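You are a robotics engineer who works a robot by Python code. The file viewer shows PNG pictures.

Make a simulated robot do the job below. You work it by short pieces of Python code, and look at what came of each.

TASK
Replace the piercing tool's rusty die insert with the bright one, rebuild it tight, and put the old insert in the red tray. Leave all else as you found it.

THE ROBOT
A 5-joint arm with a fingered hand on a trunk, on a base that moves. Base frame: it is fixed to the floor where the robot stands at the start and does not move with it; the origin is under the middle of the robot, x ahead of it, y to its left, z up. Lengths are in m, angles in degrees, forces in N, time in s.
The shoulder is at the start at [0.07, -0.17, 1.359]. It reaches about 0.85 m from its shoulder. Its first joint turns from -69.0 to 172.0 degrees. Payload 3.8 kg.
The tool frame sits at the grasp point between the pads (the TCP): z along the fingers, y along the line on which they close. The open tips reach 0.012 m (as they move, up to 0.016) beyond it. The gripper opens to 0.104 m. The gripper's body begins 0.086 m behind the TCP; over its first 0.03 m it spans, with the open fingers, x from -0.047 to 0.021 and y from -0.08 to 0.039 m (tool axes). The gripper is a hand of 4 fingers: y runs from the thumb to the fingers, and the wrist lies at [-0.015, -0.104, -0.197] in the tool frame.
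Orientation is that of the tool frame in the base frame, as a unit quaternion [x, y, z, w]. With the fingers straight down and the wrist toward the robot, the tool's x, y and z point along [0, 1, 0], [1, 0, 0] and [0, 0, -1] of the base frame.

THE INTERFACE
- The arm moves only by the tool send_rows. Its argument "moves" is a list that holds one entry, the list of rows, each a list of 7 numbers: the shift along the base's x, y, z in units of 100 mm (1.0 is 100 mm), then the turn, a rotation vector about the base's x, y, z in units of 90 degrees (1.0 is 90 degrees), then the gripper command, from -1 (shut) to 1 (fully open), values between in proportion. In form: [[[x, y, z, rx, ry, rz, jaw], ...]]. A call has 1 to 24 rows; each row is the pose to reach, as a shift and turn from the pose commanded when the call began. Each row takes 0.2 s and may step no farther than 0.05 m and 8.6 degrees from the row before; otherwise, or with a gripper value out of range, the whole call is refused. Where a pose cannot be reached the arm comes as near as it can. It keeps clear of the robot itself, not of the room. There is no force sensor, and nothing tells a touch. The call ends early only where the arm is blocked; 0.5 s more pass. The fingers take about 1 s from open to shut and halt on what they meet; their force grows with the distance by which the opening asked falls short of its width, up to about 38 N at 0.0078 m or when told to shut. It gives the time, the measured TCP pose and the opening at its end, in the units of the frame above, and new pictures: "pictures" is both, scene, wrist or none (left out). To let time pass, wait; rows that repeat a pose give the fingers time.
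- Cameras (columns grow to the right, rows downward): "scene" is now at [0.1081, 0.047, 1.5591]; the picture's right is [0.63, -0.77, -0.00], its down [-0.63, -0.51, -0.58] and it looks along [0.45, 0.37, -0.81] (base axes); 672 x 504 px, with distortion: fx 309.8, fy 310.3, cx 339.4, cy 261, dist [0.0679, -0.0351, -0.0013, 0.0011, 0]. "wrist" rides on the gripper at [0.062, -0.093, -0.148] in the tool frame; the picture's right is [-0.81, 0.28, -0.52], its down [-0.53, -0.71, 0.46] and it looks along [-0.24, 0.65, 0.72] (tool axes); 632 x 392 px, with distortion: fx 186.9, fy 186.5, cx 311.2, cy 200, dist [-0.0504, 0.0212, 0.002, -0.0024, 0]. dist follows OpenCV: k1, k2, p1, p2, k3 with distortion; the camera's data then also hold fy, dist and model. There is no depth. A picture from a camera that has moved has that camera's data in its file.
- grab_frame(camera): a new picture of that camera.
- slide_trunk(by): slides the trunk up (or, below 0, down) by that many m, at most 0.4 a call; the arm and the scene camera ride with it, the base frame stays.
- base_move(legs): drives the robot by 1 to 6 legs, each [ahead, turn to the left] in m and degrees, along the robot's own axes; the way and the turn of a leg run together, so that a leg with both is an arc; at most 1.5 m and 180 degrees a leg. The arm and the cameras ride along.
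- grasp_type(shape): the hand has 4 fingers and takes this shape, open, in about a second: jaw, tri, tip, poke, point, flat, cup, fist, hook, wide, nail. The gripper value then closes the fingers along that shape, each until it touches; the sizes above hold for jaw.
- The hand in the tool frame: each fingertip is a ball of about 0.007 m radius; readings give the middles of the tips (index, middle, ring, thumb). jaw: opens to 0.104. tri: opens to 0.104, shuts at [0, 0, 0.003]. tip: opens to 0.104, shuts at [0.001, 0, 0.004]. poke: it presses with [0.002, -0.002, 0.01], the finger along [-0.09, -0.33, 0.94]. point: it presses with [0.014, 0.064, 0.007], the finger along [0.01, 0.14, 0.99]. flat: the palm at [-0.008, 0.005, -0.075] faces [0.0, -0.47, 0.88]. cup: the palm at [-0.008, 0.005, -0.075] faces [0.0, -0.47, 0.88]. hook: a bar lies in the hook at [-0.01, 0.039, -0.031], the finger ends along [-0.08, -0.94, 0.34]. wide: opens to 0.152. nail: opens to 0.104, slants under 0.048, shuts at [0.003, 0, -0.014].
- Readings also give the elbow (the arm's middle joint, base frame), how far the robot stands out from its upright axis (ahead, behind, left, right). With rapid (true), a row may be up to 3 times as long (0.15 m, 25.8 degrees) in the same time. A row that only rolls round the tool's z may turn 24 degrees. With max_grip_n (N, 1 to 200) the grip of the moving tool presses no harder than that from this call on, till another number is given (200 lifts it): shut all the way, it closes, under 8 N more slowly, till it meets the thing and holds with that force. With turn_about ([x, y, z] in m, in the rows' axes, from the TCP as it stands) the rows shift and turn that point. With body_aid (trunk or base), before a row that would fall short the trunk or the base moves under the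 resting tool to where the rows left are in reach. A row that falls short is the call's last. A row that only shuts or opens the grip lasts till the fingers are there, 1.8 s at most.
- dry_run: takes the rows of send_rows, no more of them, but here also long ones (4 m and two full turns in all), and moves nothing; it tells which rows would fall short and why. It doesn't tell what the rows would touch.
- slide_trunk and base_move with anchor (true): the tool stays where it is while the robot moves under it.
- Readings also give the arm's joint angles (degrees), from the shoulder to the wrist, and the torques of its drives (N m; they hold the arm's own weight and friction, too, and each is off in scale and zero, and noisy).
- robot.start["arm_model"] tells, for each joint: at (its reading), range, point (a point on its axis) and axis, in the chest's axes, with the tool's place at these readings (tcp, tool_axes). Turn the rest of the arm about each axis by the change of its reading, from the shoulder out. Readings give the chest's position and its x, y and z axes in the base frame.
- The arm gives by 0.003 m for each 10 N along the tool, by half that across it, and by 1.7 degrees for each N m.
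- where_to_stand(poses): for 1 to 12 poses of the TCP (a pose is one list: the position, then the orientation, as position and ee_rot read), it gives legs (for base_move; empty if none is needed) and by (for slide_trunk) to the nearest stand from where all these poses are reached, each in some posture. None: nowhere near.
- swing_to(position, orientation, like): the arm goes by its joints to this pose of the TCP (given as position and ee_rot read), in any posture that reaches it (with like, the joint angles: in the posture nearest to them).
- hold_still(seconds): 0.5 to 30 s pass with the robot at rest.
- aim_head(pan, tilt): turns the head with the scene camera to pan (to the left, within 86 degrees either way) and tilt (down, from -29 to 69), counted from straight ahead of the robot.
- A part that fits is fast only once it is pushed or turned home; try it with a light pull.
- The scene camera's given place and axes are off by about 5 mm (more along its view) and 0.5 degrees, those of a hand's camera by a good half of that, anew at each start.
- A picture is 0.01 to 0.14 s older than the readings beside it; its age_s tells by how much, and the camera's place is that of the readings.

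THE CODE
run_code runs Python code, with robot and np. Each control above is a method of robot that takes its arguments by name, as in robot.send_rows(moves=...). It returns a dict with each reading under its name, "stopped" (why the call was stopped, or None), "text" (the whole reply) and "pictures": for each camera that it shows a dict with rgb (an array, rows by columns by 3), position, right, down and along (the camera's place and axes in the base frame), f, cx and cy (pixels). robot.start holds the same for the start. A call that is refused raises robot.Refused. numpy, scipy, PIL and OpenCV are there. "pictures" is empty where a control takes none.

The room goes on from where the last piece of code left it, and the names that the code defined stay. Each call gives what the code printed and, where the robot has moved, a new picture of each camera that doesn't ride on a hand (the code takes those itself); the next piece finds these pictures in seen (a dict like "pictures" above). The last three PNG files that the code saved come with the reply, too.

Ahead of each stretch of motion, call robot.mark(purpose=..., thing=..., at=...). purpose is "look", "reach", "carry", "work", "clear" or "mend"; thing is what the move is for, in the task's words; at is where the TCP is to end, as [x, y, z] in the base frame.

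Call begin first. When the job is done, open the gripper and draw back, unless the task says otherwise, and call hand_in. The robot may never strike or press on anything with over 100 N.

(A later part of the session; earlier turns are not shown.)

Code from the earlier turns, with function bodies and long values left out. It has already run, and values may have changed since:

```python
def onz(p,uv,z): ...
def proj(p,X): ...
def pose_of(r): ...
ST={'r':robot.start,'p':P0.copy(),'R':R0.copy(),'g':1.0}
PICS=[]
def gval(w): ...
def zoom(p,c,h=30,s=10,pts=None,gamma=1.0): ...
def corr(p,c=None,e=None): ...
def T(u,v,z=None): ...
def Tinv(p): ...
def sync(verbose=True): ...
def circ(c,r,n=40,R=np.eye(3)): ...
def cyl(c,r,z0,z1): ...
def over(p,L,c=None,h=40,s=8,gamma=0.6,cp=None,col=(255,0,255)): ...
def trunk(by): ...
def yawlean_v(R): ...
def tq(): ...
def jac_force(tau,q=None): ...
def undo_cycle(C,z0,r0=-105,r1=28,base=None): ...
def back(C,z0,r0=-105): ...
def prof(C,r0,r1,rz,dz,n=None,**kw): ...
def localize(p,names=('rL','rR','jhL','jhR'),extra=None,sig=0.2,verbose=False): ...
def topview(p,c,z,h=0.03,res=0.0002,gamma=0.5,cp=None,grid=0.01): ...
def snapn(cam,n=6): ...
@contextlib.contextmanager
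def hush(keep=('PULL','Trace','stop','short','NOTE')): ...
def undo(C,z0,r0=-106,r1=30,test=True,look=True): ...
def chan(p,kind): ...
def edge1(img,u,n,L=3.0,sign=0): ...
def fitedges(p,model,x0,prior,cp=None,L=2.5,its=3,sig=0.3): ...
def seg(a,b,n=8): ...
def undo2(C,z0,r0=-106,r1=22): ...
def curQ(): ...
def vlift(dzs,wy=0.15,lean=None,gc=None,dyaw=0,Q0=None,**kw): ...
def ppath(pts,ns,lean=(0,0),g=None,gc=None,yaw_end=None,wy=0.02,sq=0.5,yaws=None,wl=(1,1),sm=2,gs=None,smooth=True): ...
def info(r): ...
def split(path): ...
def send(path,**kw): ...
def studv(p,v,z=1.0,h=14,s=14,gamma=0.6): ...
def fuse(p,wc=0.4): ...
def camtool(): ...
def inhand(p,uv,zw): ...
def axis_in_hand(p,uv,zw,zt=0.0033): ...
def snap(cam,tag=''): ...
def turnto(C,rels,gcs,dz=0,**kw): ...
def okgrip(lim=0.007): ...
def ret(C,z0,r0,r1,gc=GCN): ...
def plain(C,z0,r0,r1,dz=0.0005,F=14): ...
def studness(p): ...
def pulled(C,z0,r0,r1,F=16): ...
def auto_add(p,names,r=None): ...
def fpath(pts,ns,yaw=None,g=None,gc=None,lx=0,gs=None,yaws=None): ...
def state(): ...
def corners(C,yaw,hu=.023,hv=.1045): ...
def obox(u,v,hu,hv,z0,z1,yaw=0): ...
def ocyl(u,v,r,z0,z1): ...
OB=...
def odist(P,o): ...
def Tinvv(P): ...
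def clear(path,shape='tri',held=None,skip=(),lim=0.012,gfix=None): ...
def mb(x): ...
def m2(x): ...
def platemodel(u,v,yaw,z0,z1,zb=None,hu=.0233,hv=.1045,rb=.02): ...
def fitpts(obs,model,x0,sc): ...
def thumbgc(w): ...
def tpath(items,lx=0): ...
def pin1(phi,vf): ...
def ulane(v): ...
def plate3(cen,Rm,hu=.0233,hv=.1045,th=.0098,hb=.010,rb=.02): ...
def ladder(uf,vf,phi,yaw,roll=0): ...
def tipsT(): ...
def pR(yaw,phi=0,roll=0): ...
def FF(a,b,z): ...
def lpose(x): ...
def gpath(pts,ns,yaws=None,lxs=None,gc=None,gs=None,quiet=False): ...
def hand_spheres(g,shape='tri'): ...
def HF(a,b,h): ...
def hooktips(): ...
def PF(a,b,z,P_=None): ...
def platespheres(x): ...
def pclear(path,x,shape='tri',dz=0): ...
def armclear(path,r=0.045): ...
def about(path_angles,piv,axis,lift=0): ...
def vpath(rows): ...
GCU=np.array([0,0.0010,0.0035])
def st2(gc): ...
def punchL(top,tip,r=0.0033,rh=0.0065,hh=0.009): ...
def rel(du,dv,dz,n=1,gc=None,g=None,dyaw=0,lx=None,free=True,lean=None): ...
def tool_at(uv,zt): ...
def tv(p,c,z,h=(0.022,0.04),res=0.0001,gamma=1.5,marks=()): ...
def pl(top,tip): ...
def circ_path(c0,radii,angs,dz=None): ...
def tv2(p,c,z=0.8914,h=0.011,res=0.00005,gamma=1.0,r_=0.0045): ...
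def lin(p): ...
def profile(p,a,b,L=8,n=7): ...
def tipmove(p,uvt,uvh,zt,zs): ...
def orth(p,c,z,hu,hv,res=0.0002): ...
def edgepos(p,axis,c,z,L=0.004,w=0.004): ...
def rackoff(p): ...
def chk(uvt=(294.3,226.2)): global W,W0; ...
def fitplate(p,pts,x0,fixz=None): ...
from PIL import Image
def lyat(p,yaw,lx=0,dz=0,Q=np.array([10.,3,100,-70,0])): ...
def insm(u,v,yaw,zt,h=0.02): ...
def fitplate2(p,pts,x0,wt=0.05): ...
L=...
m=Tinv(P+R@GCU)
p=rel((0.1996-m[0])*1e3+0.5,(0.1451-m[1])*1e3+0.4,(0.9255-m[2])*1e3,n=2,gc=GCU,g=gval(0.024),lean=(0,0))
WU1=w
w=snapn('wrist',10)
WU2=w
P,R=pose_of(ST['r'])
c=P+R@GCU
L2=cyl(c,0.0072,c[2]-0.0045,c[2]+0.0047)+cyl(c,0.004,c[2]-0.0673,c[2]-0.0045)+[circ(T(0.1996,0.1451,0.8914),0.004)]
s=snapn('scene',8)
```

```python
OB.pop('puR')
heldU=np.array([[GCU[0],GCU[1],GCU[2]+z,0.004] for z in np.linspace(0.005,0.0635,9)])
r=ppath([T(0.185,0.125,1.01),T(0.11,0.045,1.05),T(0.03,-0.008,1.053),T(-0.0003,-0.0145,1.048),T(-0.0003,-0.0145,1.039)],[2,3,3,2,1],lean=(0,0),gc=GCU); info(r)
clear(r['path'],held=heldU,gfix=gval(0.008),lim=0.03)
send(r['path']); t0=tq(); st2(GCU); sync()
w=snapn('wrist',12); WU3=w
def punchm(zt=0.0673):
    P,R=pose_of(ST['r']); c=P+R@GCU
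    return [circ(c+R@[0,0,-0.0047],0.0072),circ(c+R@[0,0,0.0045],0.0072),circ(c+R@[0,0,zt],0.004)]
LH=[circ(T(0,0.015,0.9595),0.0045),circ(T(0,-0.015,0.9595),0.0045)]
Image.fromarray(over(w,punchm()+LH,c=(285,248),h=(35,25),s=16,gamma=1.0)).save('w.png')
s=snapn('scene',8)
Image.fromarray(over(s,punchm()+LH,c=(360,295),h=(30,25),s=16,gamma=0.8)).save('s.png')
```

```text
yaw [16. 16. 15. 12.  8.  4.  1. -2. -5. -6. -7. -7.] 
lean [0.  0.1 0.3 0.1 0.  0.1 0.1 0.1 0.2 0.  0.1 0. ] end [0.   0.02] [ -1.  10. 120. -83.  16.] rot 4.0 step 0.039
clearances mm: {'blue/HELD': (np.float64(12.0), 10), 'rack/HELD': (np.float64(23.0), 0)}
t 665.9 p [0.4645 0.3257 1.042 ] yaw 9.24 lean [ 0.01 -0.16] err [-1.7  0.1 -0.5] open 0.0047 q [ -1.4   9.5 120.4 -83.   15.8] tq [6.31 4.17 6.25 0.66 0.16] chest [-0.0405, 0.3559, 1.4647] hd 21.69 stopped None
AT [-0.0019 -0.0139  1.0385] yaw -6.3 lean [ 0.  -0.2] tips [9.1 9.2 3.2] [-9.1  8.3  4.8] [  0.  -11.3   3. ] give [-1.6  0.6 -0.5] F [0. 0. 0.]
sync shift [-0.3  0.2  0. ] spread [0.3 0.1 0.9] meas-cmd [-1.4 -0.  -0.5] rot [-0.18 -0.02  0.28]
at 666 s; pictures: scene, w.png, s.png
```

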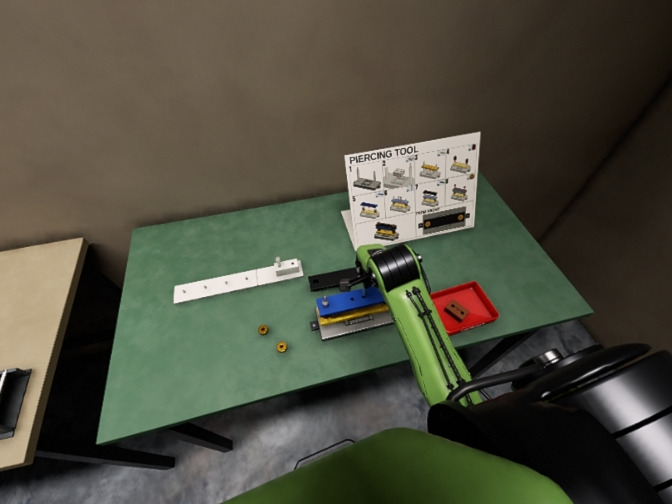

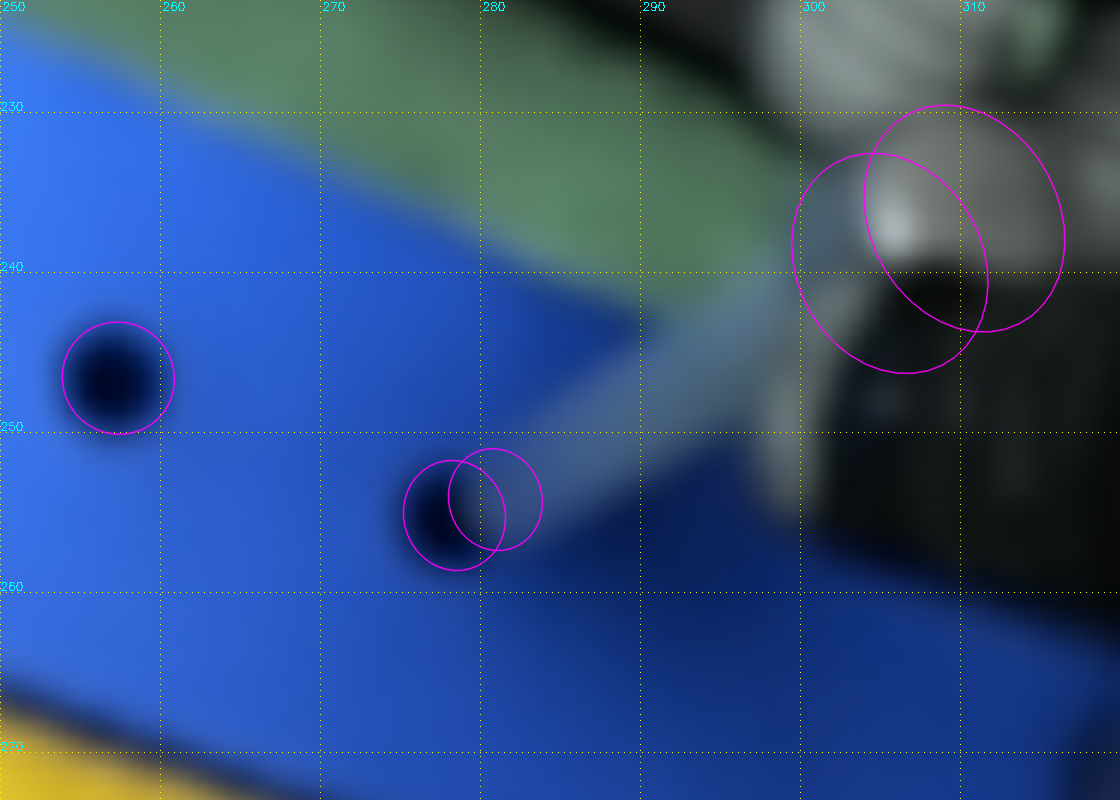

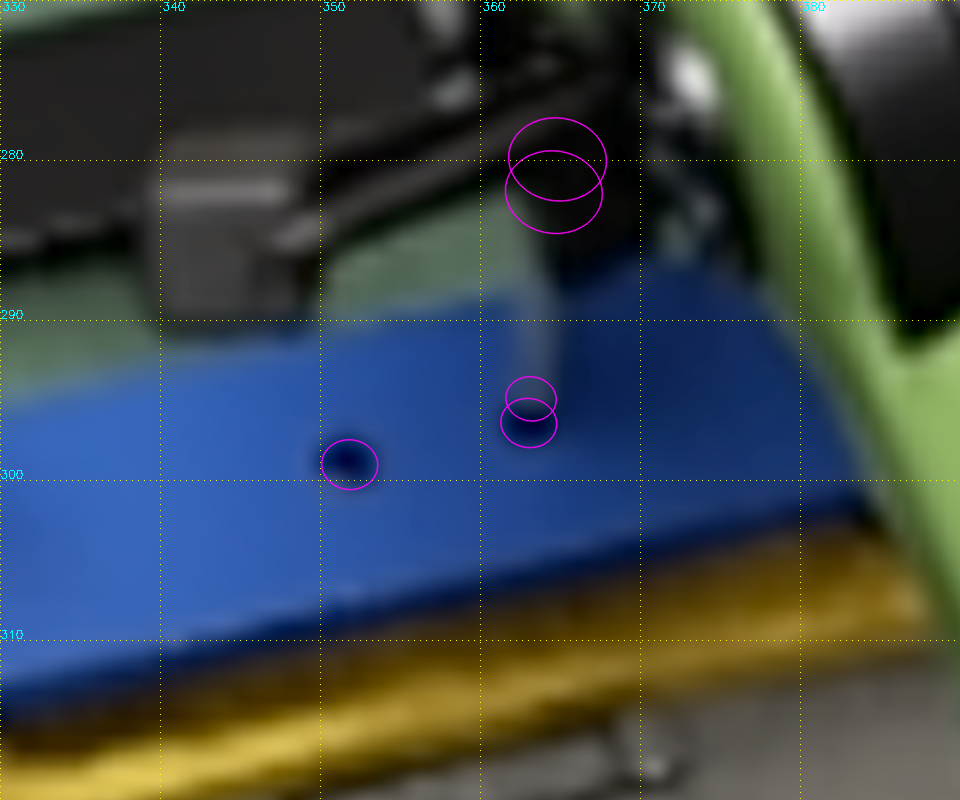

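```python
def enh(p,c=(282,253),h=(14,10),s=36,lo=0,hi=100,ch=0):
    q=dict(p); a=p['rgb'][...,ch].astype('f4'); a=np.clip((a-lo)/(hi-lo),0,1)*255
    q['rgb']=np.repeat(a[...,None],3,2).astype('u1'); return zoom(q,c,h,s)
w=snapn('wrist',20); WU3=w
Image.fromarray(np.vstack([np.hstack([enh(w,s=26),enh(w,s=26,ch=2,hi=200)]),np.hstack([enh(WU2,s=26,lo=0,hi=255,ch=2),enh(w,c=(259,247),s=26,ch=2,hi=240)])])).save('w.png')
```

```text
at 666 s; pictures: w.png
```

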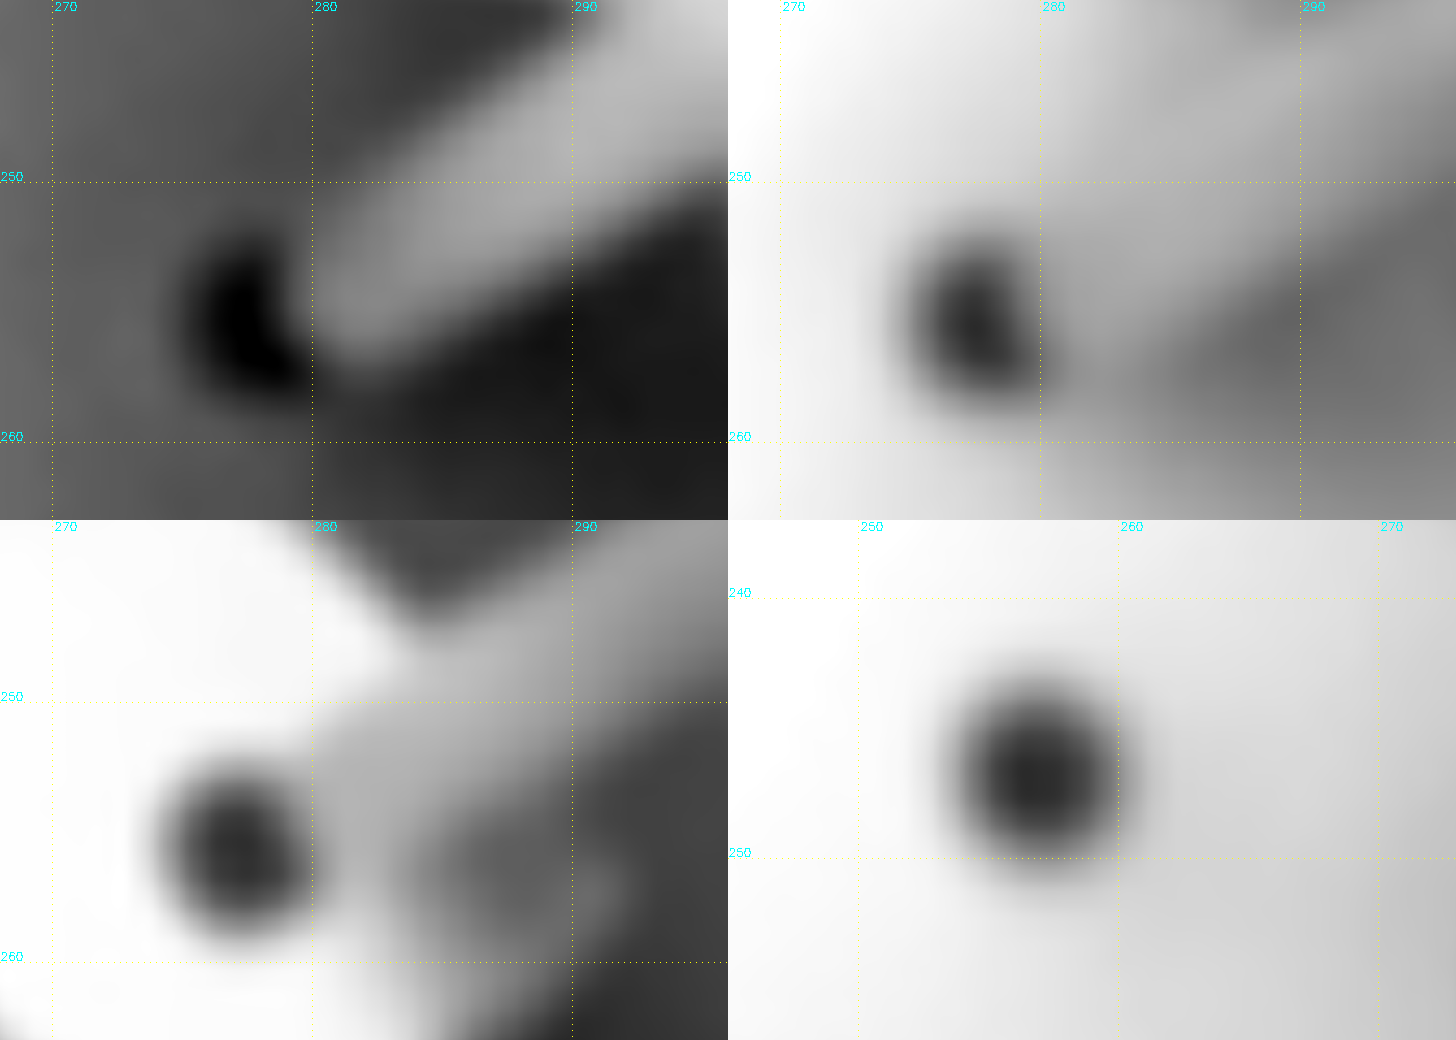

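```python
for zt in (0.069,0.0708,0.073): print(zt,tipmove(w,(281.8,254.0),(278.1,255.3),zt,0.9595).round(2),(tool_at((281.8,254.0),zt)*1000).round(1))
print(Tinv(onz(corr(w),(278.1,255.3),0.9595)).round(4),Tinv(onz(corr(w),(257.1,246.7),0.9595)).round(4))
print('rack',tipmove(WU2,(281.7,253.5),(277.3,255.6),0.0708,0.8914).round(2))
```

```text
0.069 [  2.7   -0.61 -13.5 ] [-0.1 -0.1 69. ]
0.0708 [  2.   -0.  -11.7] [-0.6  0.7 70.8]
0.073 [ 1.16  0.74 -9.5 ] [-1.2  1.6 73. ]
[-0.0003 -0.0147  0.9595] [-0.0003  0.0153  0.9595]
rack [ -0.39   0.4  -13.6 ]
at 666 s; pictures: none, as the robot has not moved
```

```python
p=rel(2.0,-0.2,-7.5,n=1,gc=GCU)
send(p); t0=tq(); st2(GCU)
w=snapn('wrist',20); WU4=w
Image.fromarray(np.hstack([enh(w,s=26),enh(w,c=(261,246),s=26,ch=2,hi=240)])).save('w.png')
def darkc(p,c,r=6,ch=2):
    a=p['rgb'][...,ch].astype('f4'); c=np.array(c,float)
    for it in range(4):
        x0,y0=np.round(c).astype(int); Y,X=np.mgrid[y0-r:y0+r+1,x0-r:x0+r+1]; b=a[Y,X]; d=np.hypot(X-c[0],Y-c[1])
        m=(d>r-1.2)&(d<=r+0.5); A=np.c_[np.ones(m.sum()),X[m]-x0,Y[m]-y0]; k=np.linalg.lstsq(A,b[m],rcond=None)[0]; bg=k[0]+k[1]*(X-x0)+k[2]*(Y-y0)
        wgt=np.clip(1-b/bg-0.15,0,0.5)*(d<=r); c=np.array([(wgt*X).sum(),(wgt*Y).sum()])/wgt.sum()
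    return c
print(darkc(WU3,(257,247)).round(2))
cl=darkc(w,proj(corr(w),T(-0.0003,0.0153,0.9595))[0]); print(cl.round(2))
hl=onz(corr(w),cl,0.9595); hr=hl+(T(0,-0.03,0)-T(0,0,0)); ur=proj(corr(w),hr)[0]; print(Tinv(hl).round(4),ur.round(2))
print(tipmove(w,(281.8,254.0),ur,0.0708,0.9595).round(2))
```

```text
yaw -6.3 lean [0. 0.] q [ -1.   9. 119. -81.  16.]
t 666.5 p [0.4687 0.3256 1.0357] yaw 9.41 lean [ 0.09 -0.07] err [ 0.8 -0.5  0.7] open 0.0047 q [ -1.4   9.4 119.  -81.6  15.7] tq [5.05 3.44 6.41 0.72 0.13] chest [-0.0407, 0.3559, 1.4647] hd 21.69 stopped None
AT [ 0.0021 -0.0151  1.0322] yaw -6.1 lean [ 0.1 -0.1] tips [9.1 9.2 3.2] [-9.1  8.3  4.8] [  0.  -11.3   3. ] give [ 0.7 -0.7  0.7] F [0. 0. 0.]
[256.99 246.85]
[258.19 247.27]
[-0.0005  0.0148  0.9595] [279.75 256.13]
[-2.08  0.57 -5.4 ]
at 667 s; pictures: scene, w.png
```

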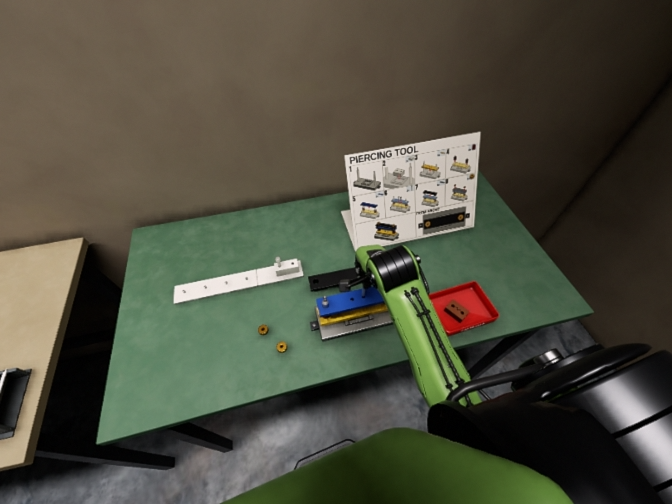

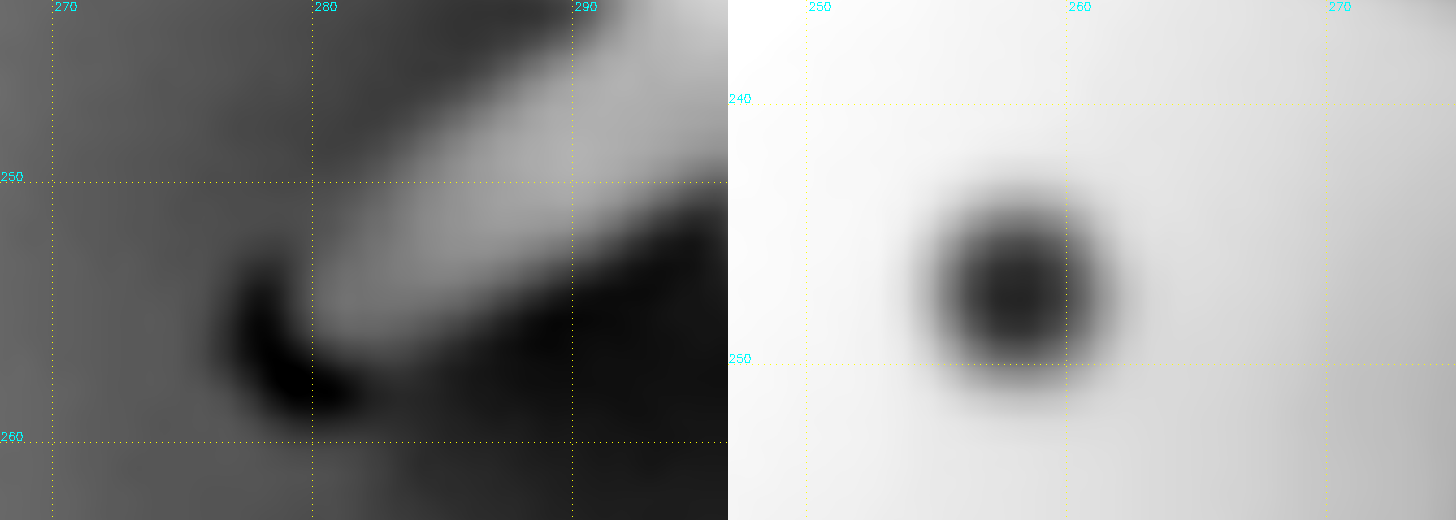

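```python
def holeoff(w,which=-1,uvt=(281.8,254.0),zt=0.0708):
    cl=darkc(w,proj(corr(w),T(-0.0003,0.0153,0.9595))[0]); hl=onz(corr(w),cl,0.9595)
    hr=hl+(T(0,-0.03,0)-T(0,0,0))*(which<0); ur=proj(corr(w),hr)[0]
    d=tipmove(w,uvt,ur,zt,0.9595); print('hole px',ur.round(2),'move',d.round(2)); return d
p=rel(-1.2,0.3,-2.3,n=1,gc=GCU)
send(p); t0=tq(); st2(GCU)
w=snapn('wrist',20); d=holeoff(w)
Image.fromarray(enh(w,s=30)).save('w.png')
```

```text
yaw -6.2 lean [0. 0.] q [ -2.   9. 119. -81.  16.]
t 667.2 p [0.4666 0.3265 1.0326] yaw 9.41 lean [ 0.09 -0.07] err [-0.   0.5 -0.1] open 0.0047 q [ -1.7   9.4 118.7 -81.   15.7] tq [6.19 3.52 5.71 0.91 0.16] chest [-0.041, 0.3557, 1.4647] hd 21.69 stopped None
AT [ 0.0003 -0.0137  1.0291] yaw -6.1 lean [ 0.1 -0.1] tips [9.1 9.2 3.2] [-9.1  8.3  4.8] [  0.  -11.3   3. ] give [ 0.1  0.5 -0.1] F [0. 0. 0.]
hole px [280.98 254.66] move [-0.4  -0.32 -2.3 ]
at 667 s; pictures: scene, w.png
```

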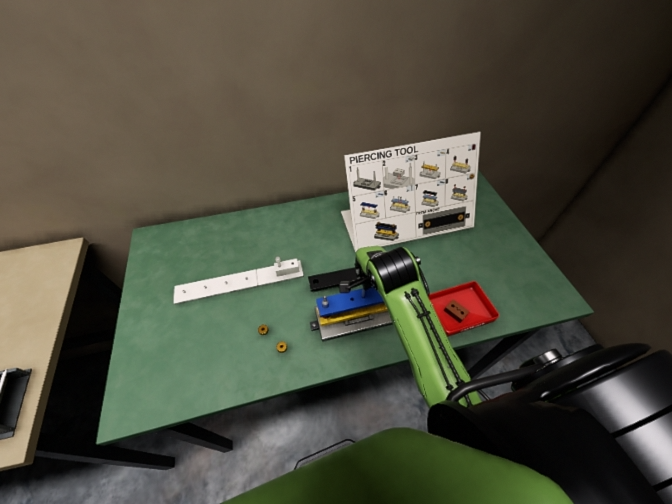

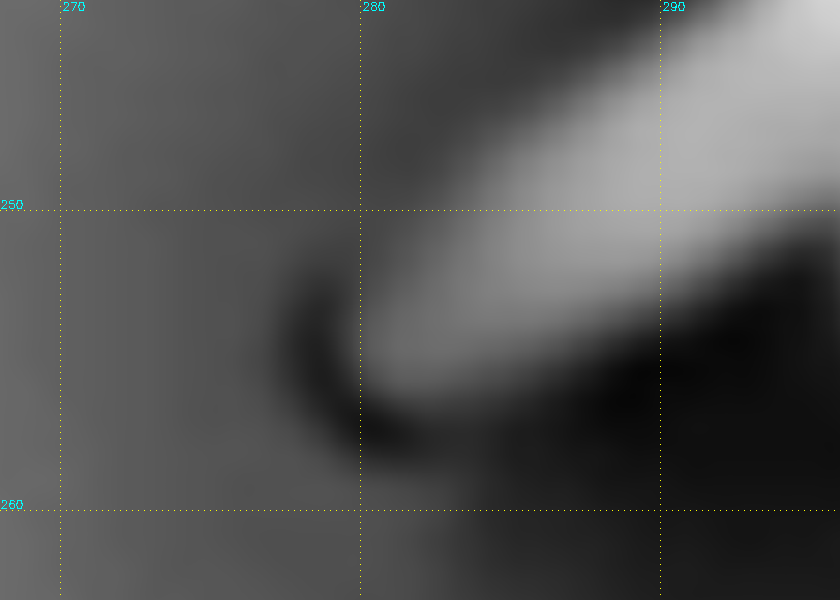

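```python
trunk(-0.007); st2(GCU)
w=snapn('wrist',20); d=holeoff(w)
Image.fromarray(np.hstack([enh(w,s=26),zoom(w,(298,242),(28,20),13,gamma=0.7)])).save('w.png')
```

```text
t 667.9 p [0.4679 0.3247 1.0259] yaw 9.41 lean [ 0.09 -0.07] err [ 1.3 -1.3  0.2] open 0.0047 q [ -1.7   9.4 118.7 -81.   15.7] tq [5.89 3.41 6.08 0.8  0.04] chest [-0.0407, 0.3545, 1.4575] hd 21.69 stopped None
AT [ 0.0011 -0.0158  1.0224] yaw -6.1 lean [ 0.1 -0.1] tips [9.1 9.2 3.2] [-9.1  8.3  4.8] [  0.  -11.3   3. ] give [ 0.9 -1.6  0.2] F [-1.3 -1.1  1.4]
hole px [282.69 253.74] move [-1.09  1.28  4.4 ]
at 668 s; pictures: scene, w.png
```

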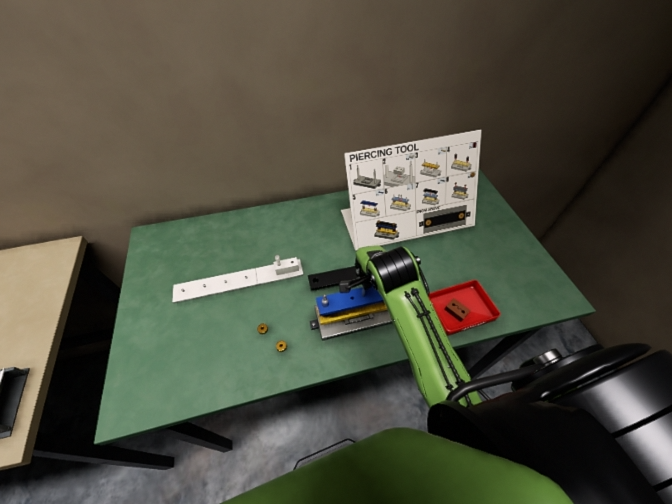

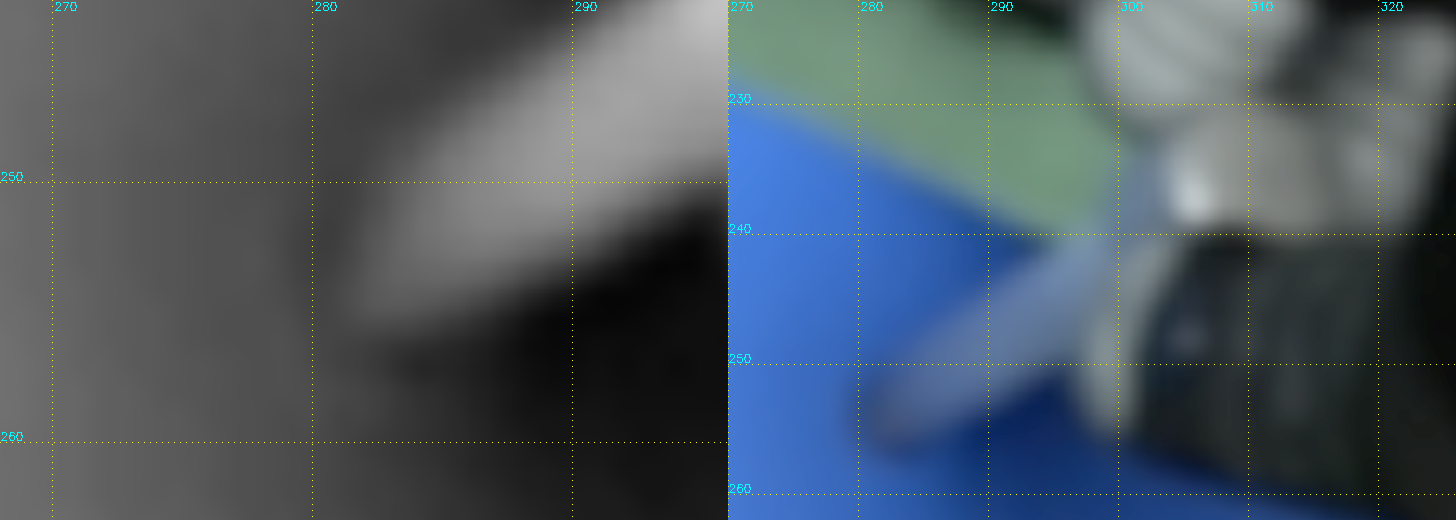

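```python
trunk(-0.010); st2(GCU)
w=snapn('wrist',12); d=holeoff(w)
P,R=pose_of(ST['r']); hl=onz(corr(w),darkc(w,proj(corr(w),T(-0.0003,0.0153,0.9595))[0]),0.9595); print('gc - hole',((Tinv(P+R@GCU)-Tinv(hl)+[0,0.03,0])*1000).round(1))
Image.fromarray(zoom(w,(298,242),(28,20),18,gamma=0.7)).save('w.png')
```

```text
t 668.5 p [0.4666 0.3255 1.0153] yaw 9.41 lean [ 0.09 -0.07] err [-0.  -0.5 -0.4] open 0.0047 q [ -1.8   9.4 118.8 -81.1  15.8] tq [6.53 3.78 6.27 0.76 0.09] chest [-0.0408, 0.3543, 1.4481] hd 21.69 stopped None
AT [ 0.0001 -0.0147  1.0118] yaw -6.1 lean [ 0.1 -0.1] tips [9.1 9.2 3.2] [-9.1  8.3  4.8] [  0.  -11.3   3. ] give [-0.2 -0.5 -0.4] F [-1.3 -1.4  2.2]
hole px [286.5  251.09] move [-0.37  0.49 15.  ]
gc - hole [ 0.9  0.1 52.3]
at 669 s; pictures: scene, w.png
```

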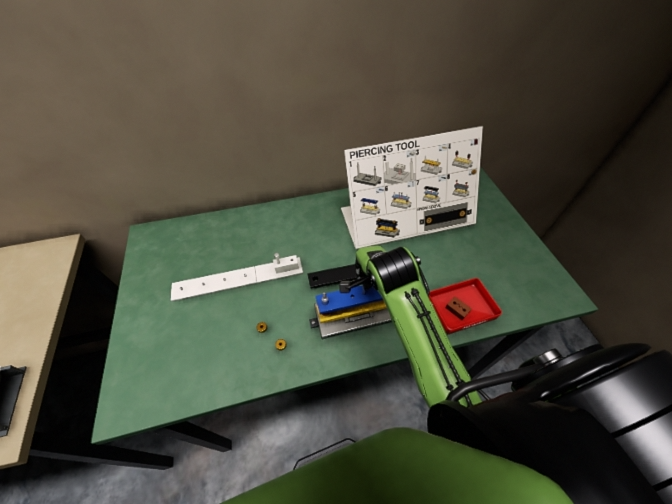

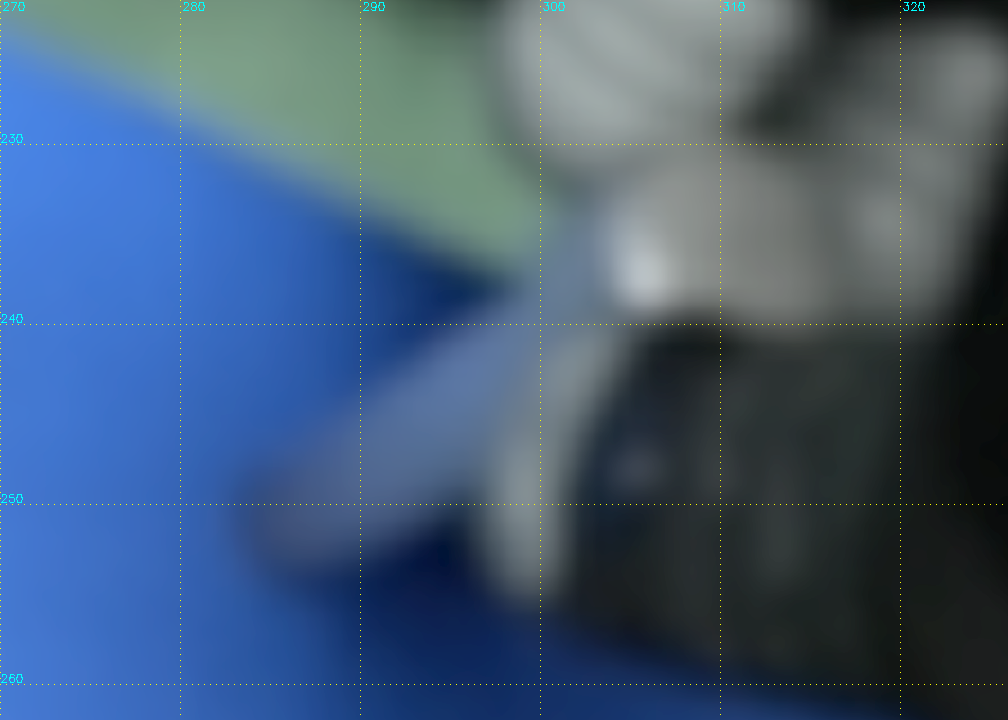

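```python
trunk(-0.035); st2(GCU)
w=snapn('wrist',12)
P,R=pose_of(ST['r']); hl=onz(corr(w),darkc(w,proj(corr(w),T(-0.0003,0.0153,0.9595))[0]),0.9595); print('gc - hole',((Tinv(P+R@GCU)-Tinv(hl)+[0,0.03,0])*1000).round(1))
Image.fromarray(zoom(w,(292,242),(35,25),16,gamma=0.7)).save('w.png')
s=snapn('scene',8)
Image.fromarray(zoom(s,(360,295),(30,25),16,gamma=0.7)).save('s.png')
```

```text
t 669.6 p [0.466  0.3251 0.9806] yaw 9.41 lean [ 0.09 -0.07] err [-0.6 -0.9 -0.1] open 0.0047 q [ -1.7   9.4 118.8 -81.1  15.7] tq [5.8  3.29 5.83 0.78 0.12] chest [-0.0404, 0.3541, 1.4125] hd 21.69 stopped None
AT [-0.0006 -0.0149  0.9771] yaw -6.1 lean [ 0.1 -0.1] tips [9.1 9.2 3.2] [-9.1  8.3  4.8] [  0.  -11.3   3. ] give [-0.9 -0.7 -0.1] F [-1.1 -0.2  0.5]
gc - hole [ 0.8  0.  17.6]
at 670 s; pictures: scene, w.png, s.png
```

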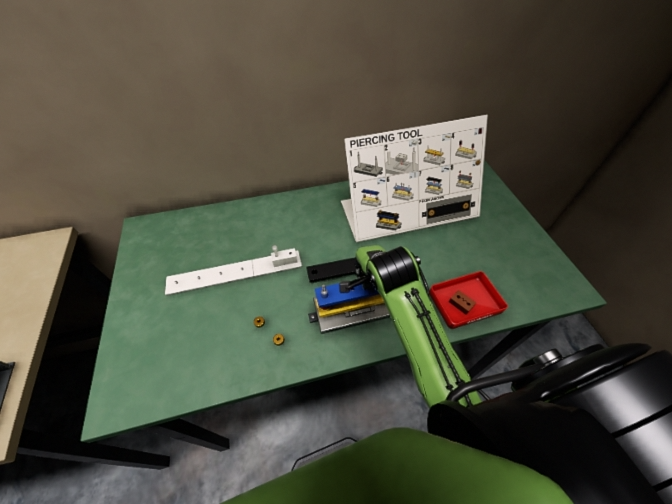

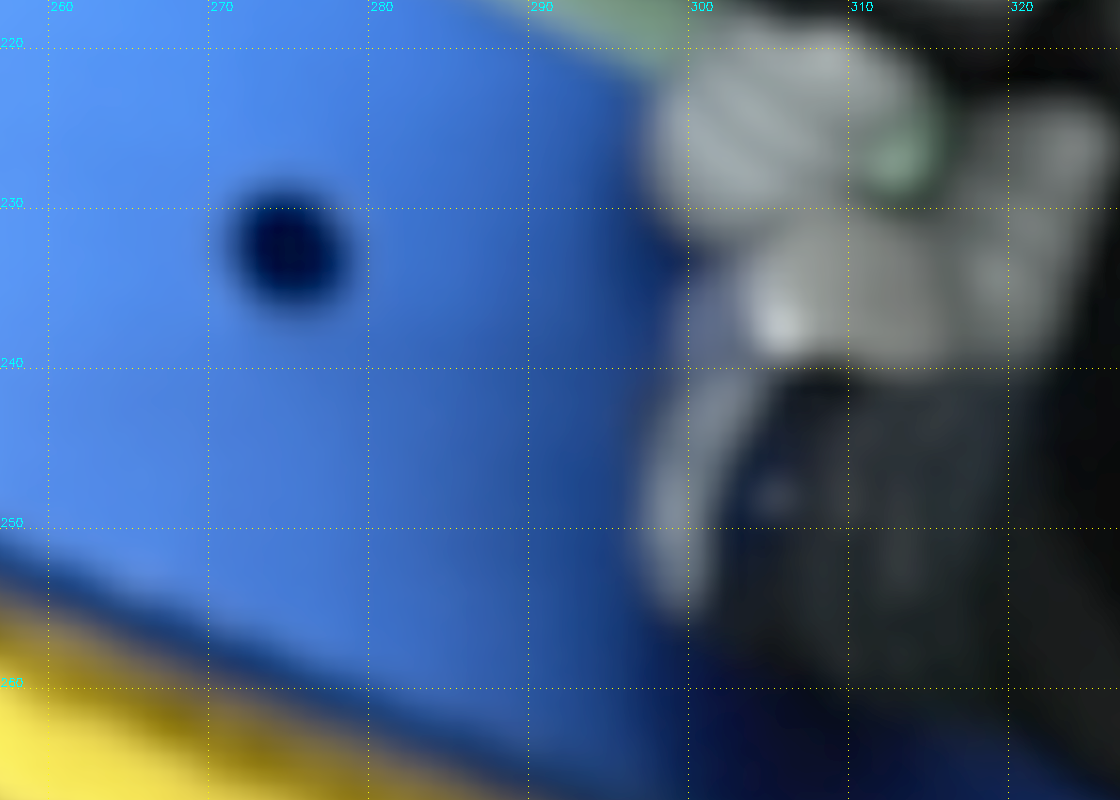

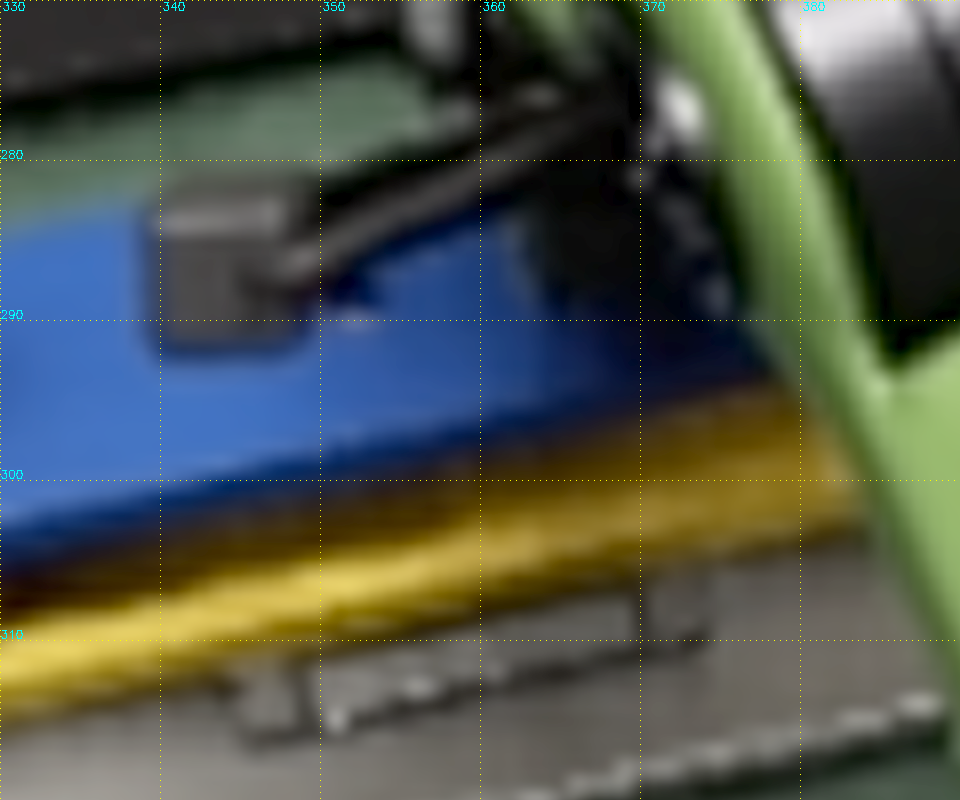

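```python
trunk(-0.008); st2(GCU)
w=snapn('wrist',12)
Image.fromarray(zoom(w,(298,238),(28,20),18,gamma=0.7)).save('w.png')
```

```text
t 670.5 p [0.4675 0.3254 0.9759] yaw 9.33 lean [-0.07 -0.09] err [ 0.9 -0.6  3.2] open 0.004 q [ -1.5   9.4 118.9 -81.2  15.7] tq [4.34 3.55 4.61 0.28 0.04] chest [-0.0424, 0.3556, 1.4046] hd 21.69 stopped None
AT [ 0.0009 -0.015   0.9724] yaw -6.2 lean [-0.1 -0.1] tips [9.1 9.2 3.2] [-9.1  8.3  4.8] [  0.  -11.3   3. ] give [ 0.7 -0.8  3.2] F [-1.6 -1.4 -2.4]
at 670 s; pictures: scene, w.png
```

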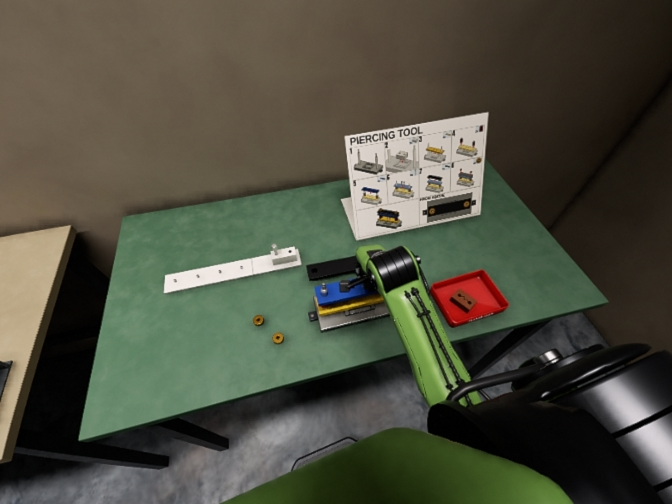

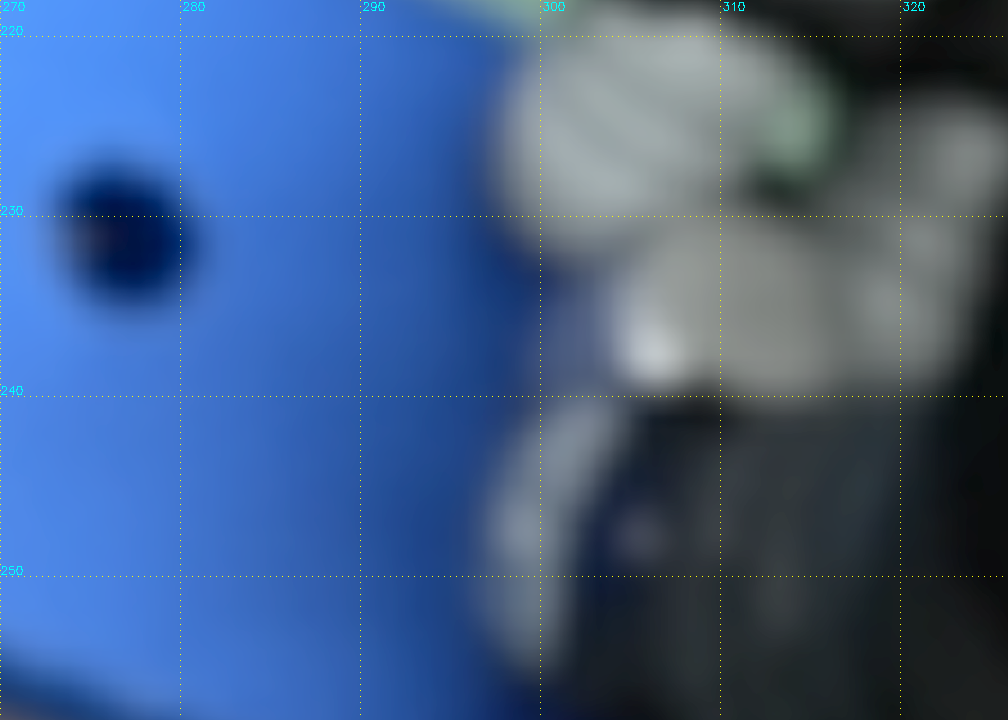

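```python
def headoff(w,which=-1):
    P,R=w['tcp']; hl=onz(corr(w),darkc(w,proj(corr(w),T(-0.0003,0.0153,0.9595))[0]),0.9595)
    d=((Tinv(P+R@GCU)-Tinv(hl)+[0,0.03*(which<0),0])*1000).round(1); print('gc - hole',d,'hole',Tinv(hl).round(4)); return d
headoff(w)
# head offset from gc as it was in the rack
P,R=WU1['tcp']; h=onz(corr(WU1),(292.7,246.0),0.8914); print('rack: gc - hole',((Tinv(P+R@GCU)-Tinv(h))*1000).round(1))
P,R=WU2['tcp']; h=onz(corr(WU2),(277.3,255.6),0.8914); print('rack2: gc - hole',((Tinv(P+R@GCU)-Tinv(h))*1000).round(1))
s=snapn('scene',16)
Image.fromarray(zoom(s,(362,298),(22,16),26,gamma=0.55)).save('s.png')
Image.fromarray(zoom(w,(270,262),(45,32),13,gamma=0.55)).save('w.png')
```

```text
gc - hole [ 1.5  0.4 12.9] hole [-0.0006  0.0146  0.9595]
rack: gc - hole [ 0.2 -0.5 33.9]
rack2: gc - hole [ 0.1 -0.5 80.9]
at 670 s; pictures: s.png, w.png
```

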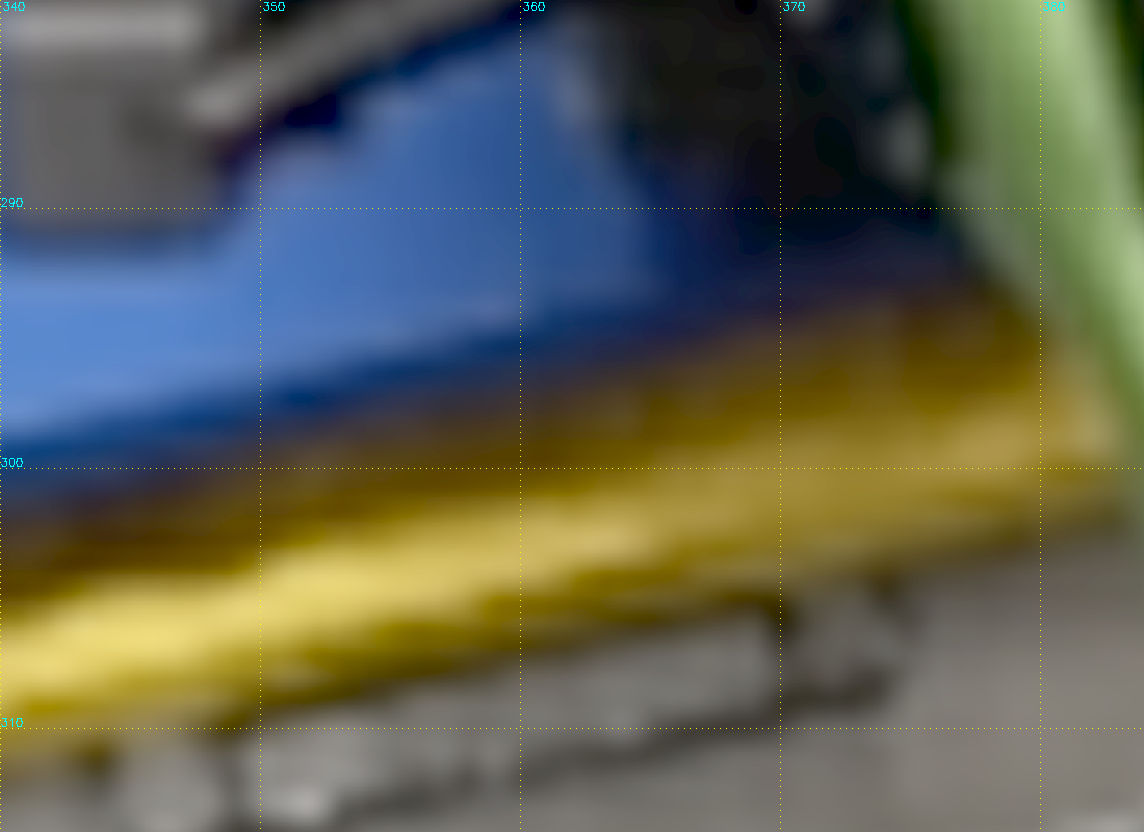

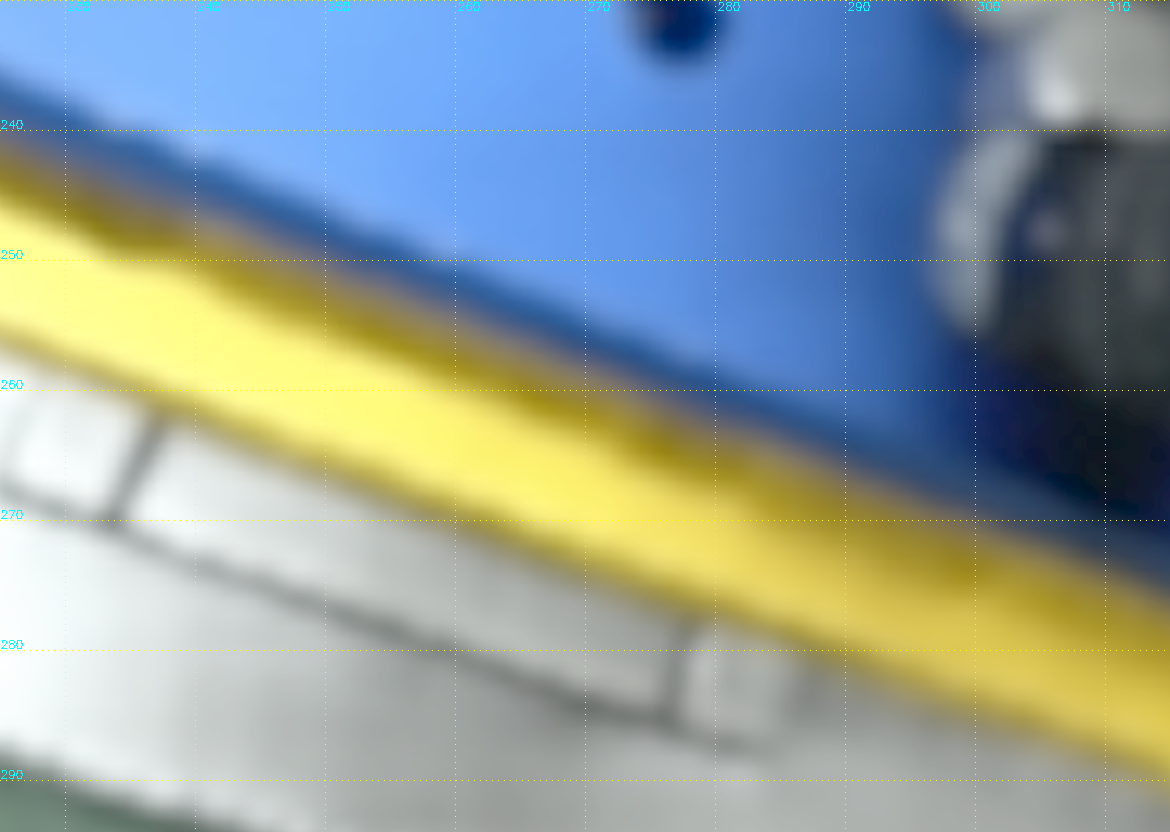

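```python
robot.mark(purpose="mend",thing="punch",at=list(map(float,T(-0.0005,-0.0152,0.966))))
sync()
p=rel(-1.0,-0.6,4.8,n=1,gc=GCU)
send(p); t0=tq(); st2(GCU)
w=snapn('wrist',12); d=headoff(w)
```

```text
sync shift [-0.3 -0.3  0.4] spread [0.3 0.1 0.8] meas-cmd [ 1.2 -0.3  2.8] rot [-0.09 -0.09  0.  ]
yaw -6.5 lean [0. 0.] q [ -2.  10. 120. -82.  16.]
t 671.2 p [0.4662 0.3251 0.9786] yaw 9.17 lean [ 0.01 -0.16] err [0.7 0.2 0.7] open 0.0043 q [ -1.4   9.6 119.4 -82.   15.8] tq [6.47 3.08 5.8  0.84 0.04] chest [-0.0403, 0.3555, 1.4047] hd 21.69 stopped None
AT [-0.0004 -0.0149  0.9751] yaw -6.3 lean [ 0.  -0.2] tips [9.1 9.2 3.2] [-8.4  8.2  3.6] [  1.4 -12.5   2.8] give [0.7 0.  0.7] F [0. 0. 0.]
gc - hole [ 1.4  0.1 15.6] hole [-0.0019  0.015   0.9595]
at 671 s; pictures: scene
```

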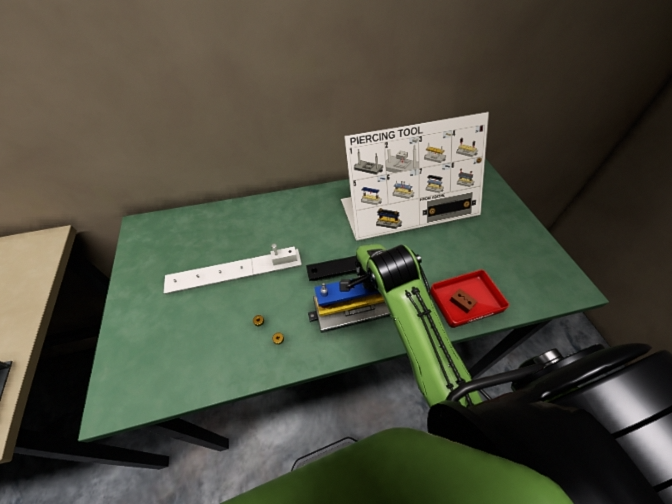

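```python
p=rel(-1.4,0,0,n=1,gc=GCU)
send(p); t0=tq(); st2(GCU)
w=snapn('wrist',12); d=headoff(w)
```

```text
yaw -6.5 lean [0. 0.] q [ -2.  10. 120. -82.  16.]
t 671.7 p [0.466  0.325  0.9778] yaw 9.17 lean [-0.15 -0.17] err [ 1.8  0.5 -0.1] open 0.0042 q [ -1.6   9.7 119.6 -82.   15.9] tq [5.72 3.84 6.37 0.83 0.14] chest [-0.0404, 0.3556, 1.4048] hd 21.69 stopped None
AT [-0.0006 -0.015   0.9743] yaw -6.3 lean [-0.1 -0.2] tips [9.1 9.2 3.2] [-8.4  8.2  3.6] [  1.4 -12.5   2.8] give [ 1.9  0.  -0.1] F [0. 0. 0.]
gc - hole [ 0.9 -0.9 14.8] hole [-0.0016  0.0159  0.9595]
at 672 s; pictures: scene
```

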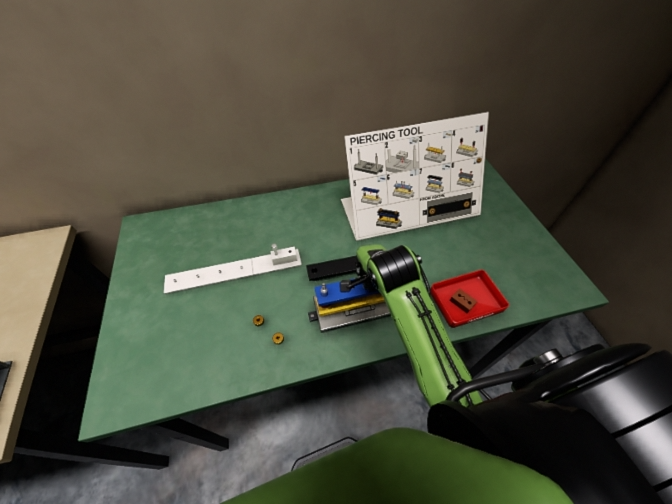

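```python
def headoff(w,which=-1,zs=0.9595):
    P,R=w['tcp']; uv=darkc(w,proj(corr(w),T(-0.0003,0.0153,zs))[0]); h=inhand(w,uv,zs)
    hw=P+R@h+(T(0,-0.03,0)-T(0,0,0))*(which<0); d=((Tinv(P+R@GCU)-Tinv(hw))*1000).round(1); print('px',uv.round(2),'gc - hole',d); return d
for p_ in PICS[-14:]:
    if p_['cam']=='wrist' and np.linalg.norm(Tinv(p_['tcp'][0])[:2])<0.03: headoff(p_)
for p_,uv in((WU1,(292.7,246.0)),(WU2,(277.3,255.6))):
    P,R=p_['tcp']; print('rack',((GCU-inhand(p_,uv,0.8914))*1000).round(1))
print('tip',((GCU-tool_at((281.8,254.0),0.0708))*1000).round(1))
```

```text
px [256.99 246.85] gc - hole [-0.4  0.4 79.2]
px [256.99 246.85] gc - hole [-0.4  0.4 79.2]
px [258.19 247.27] gc - hole [ 2.2  0.5 72.4]
px [259.36 245.71] gc - hole [ 0.8  0.7 69.8]
px [260.62 244.54] gc - hole [ 1.4  0.3 63.2]
px [263.81 241.48] gc - hole [ 0.7  0.3 52.5]
px [275.07 232.6 ] gc - hole [ 1.7  0.5 17.7]
px [276.96 231.13] gc - hole [ 1.9  0.5 12.6]
px [275.46 231.26] gc - hole [ 1.4 -0.2 15. ]
px [275.28 230.  ] gc - hole [ 0.3 -0.9 14.8]
rack [ -0.9  -0.1 -34. ]
rack [ -0.2  -0.7 -81.4]
tip [  0.6   0.3 -67.3]
at 672 s; pictures: none, as the robot has not moved
```

```python
trunk(-0.006); st2(GCU)
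w=snapn('wrist',12); d=headoff(w)
Image.fromarray(zoom(w,(298,238),(28,20),18,gamma=0.7)).save('w.png')
```

```text
t 672.3 p [0.4659 0.3242 0.972 ] yaw 9.17 lean [-0.15 -0.17] err [ 1.7 -0.3  0.1] open 0.0042 q [ -1.7   9.7 119.8 -82.1  15.9] tq [5.98 3.47 6.23 0.56 0.07] chest [-0.0405, 0.3553, 1.3981] hd 21.69 stopped None
AT [-0.0009 -0.0157  0.9685] yaw -6.3 lean [-0.1 -0.2] tips [9.1 9.2 3.2] [-8.4  8.2  3.6] [  1.4 -12.5   2.8] give [ 1.6 -0.7  0.1] F [-1.1 -0.4  0.3]
px [277.71 227.5 ] gc - hole [-0.3 -0.9  9. ]
at 672 s; pictures: scene, w.png
```

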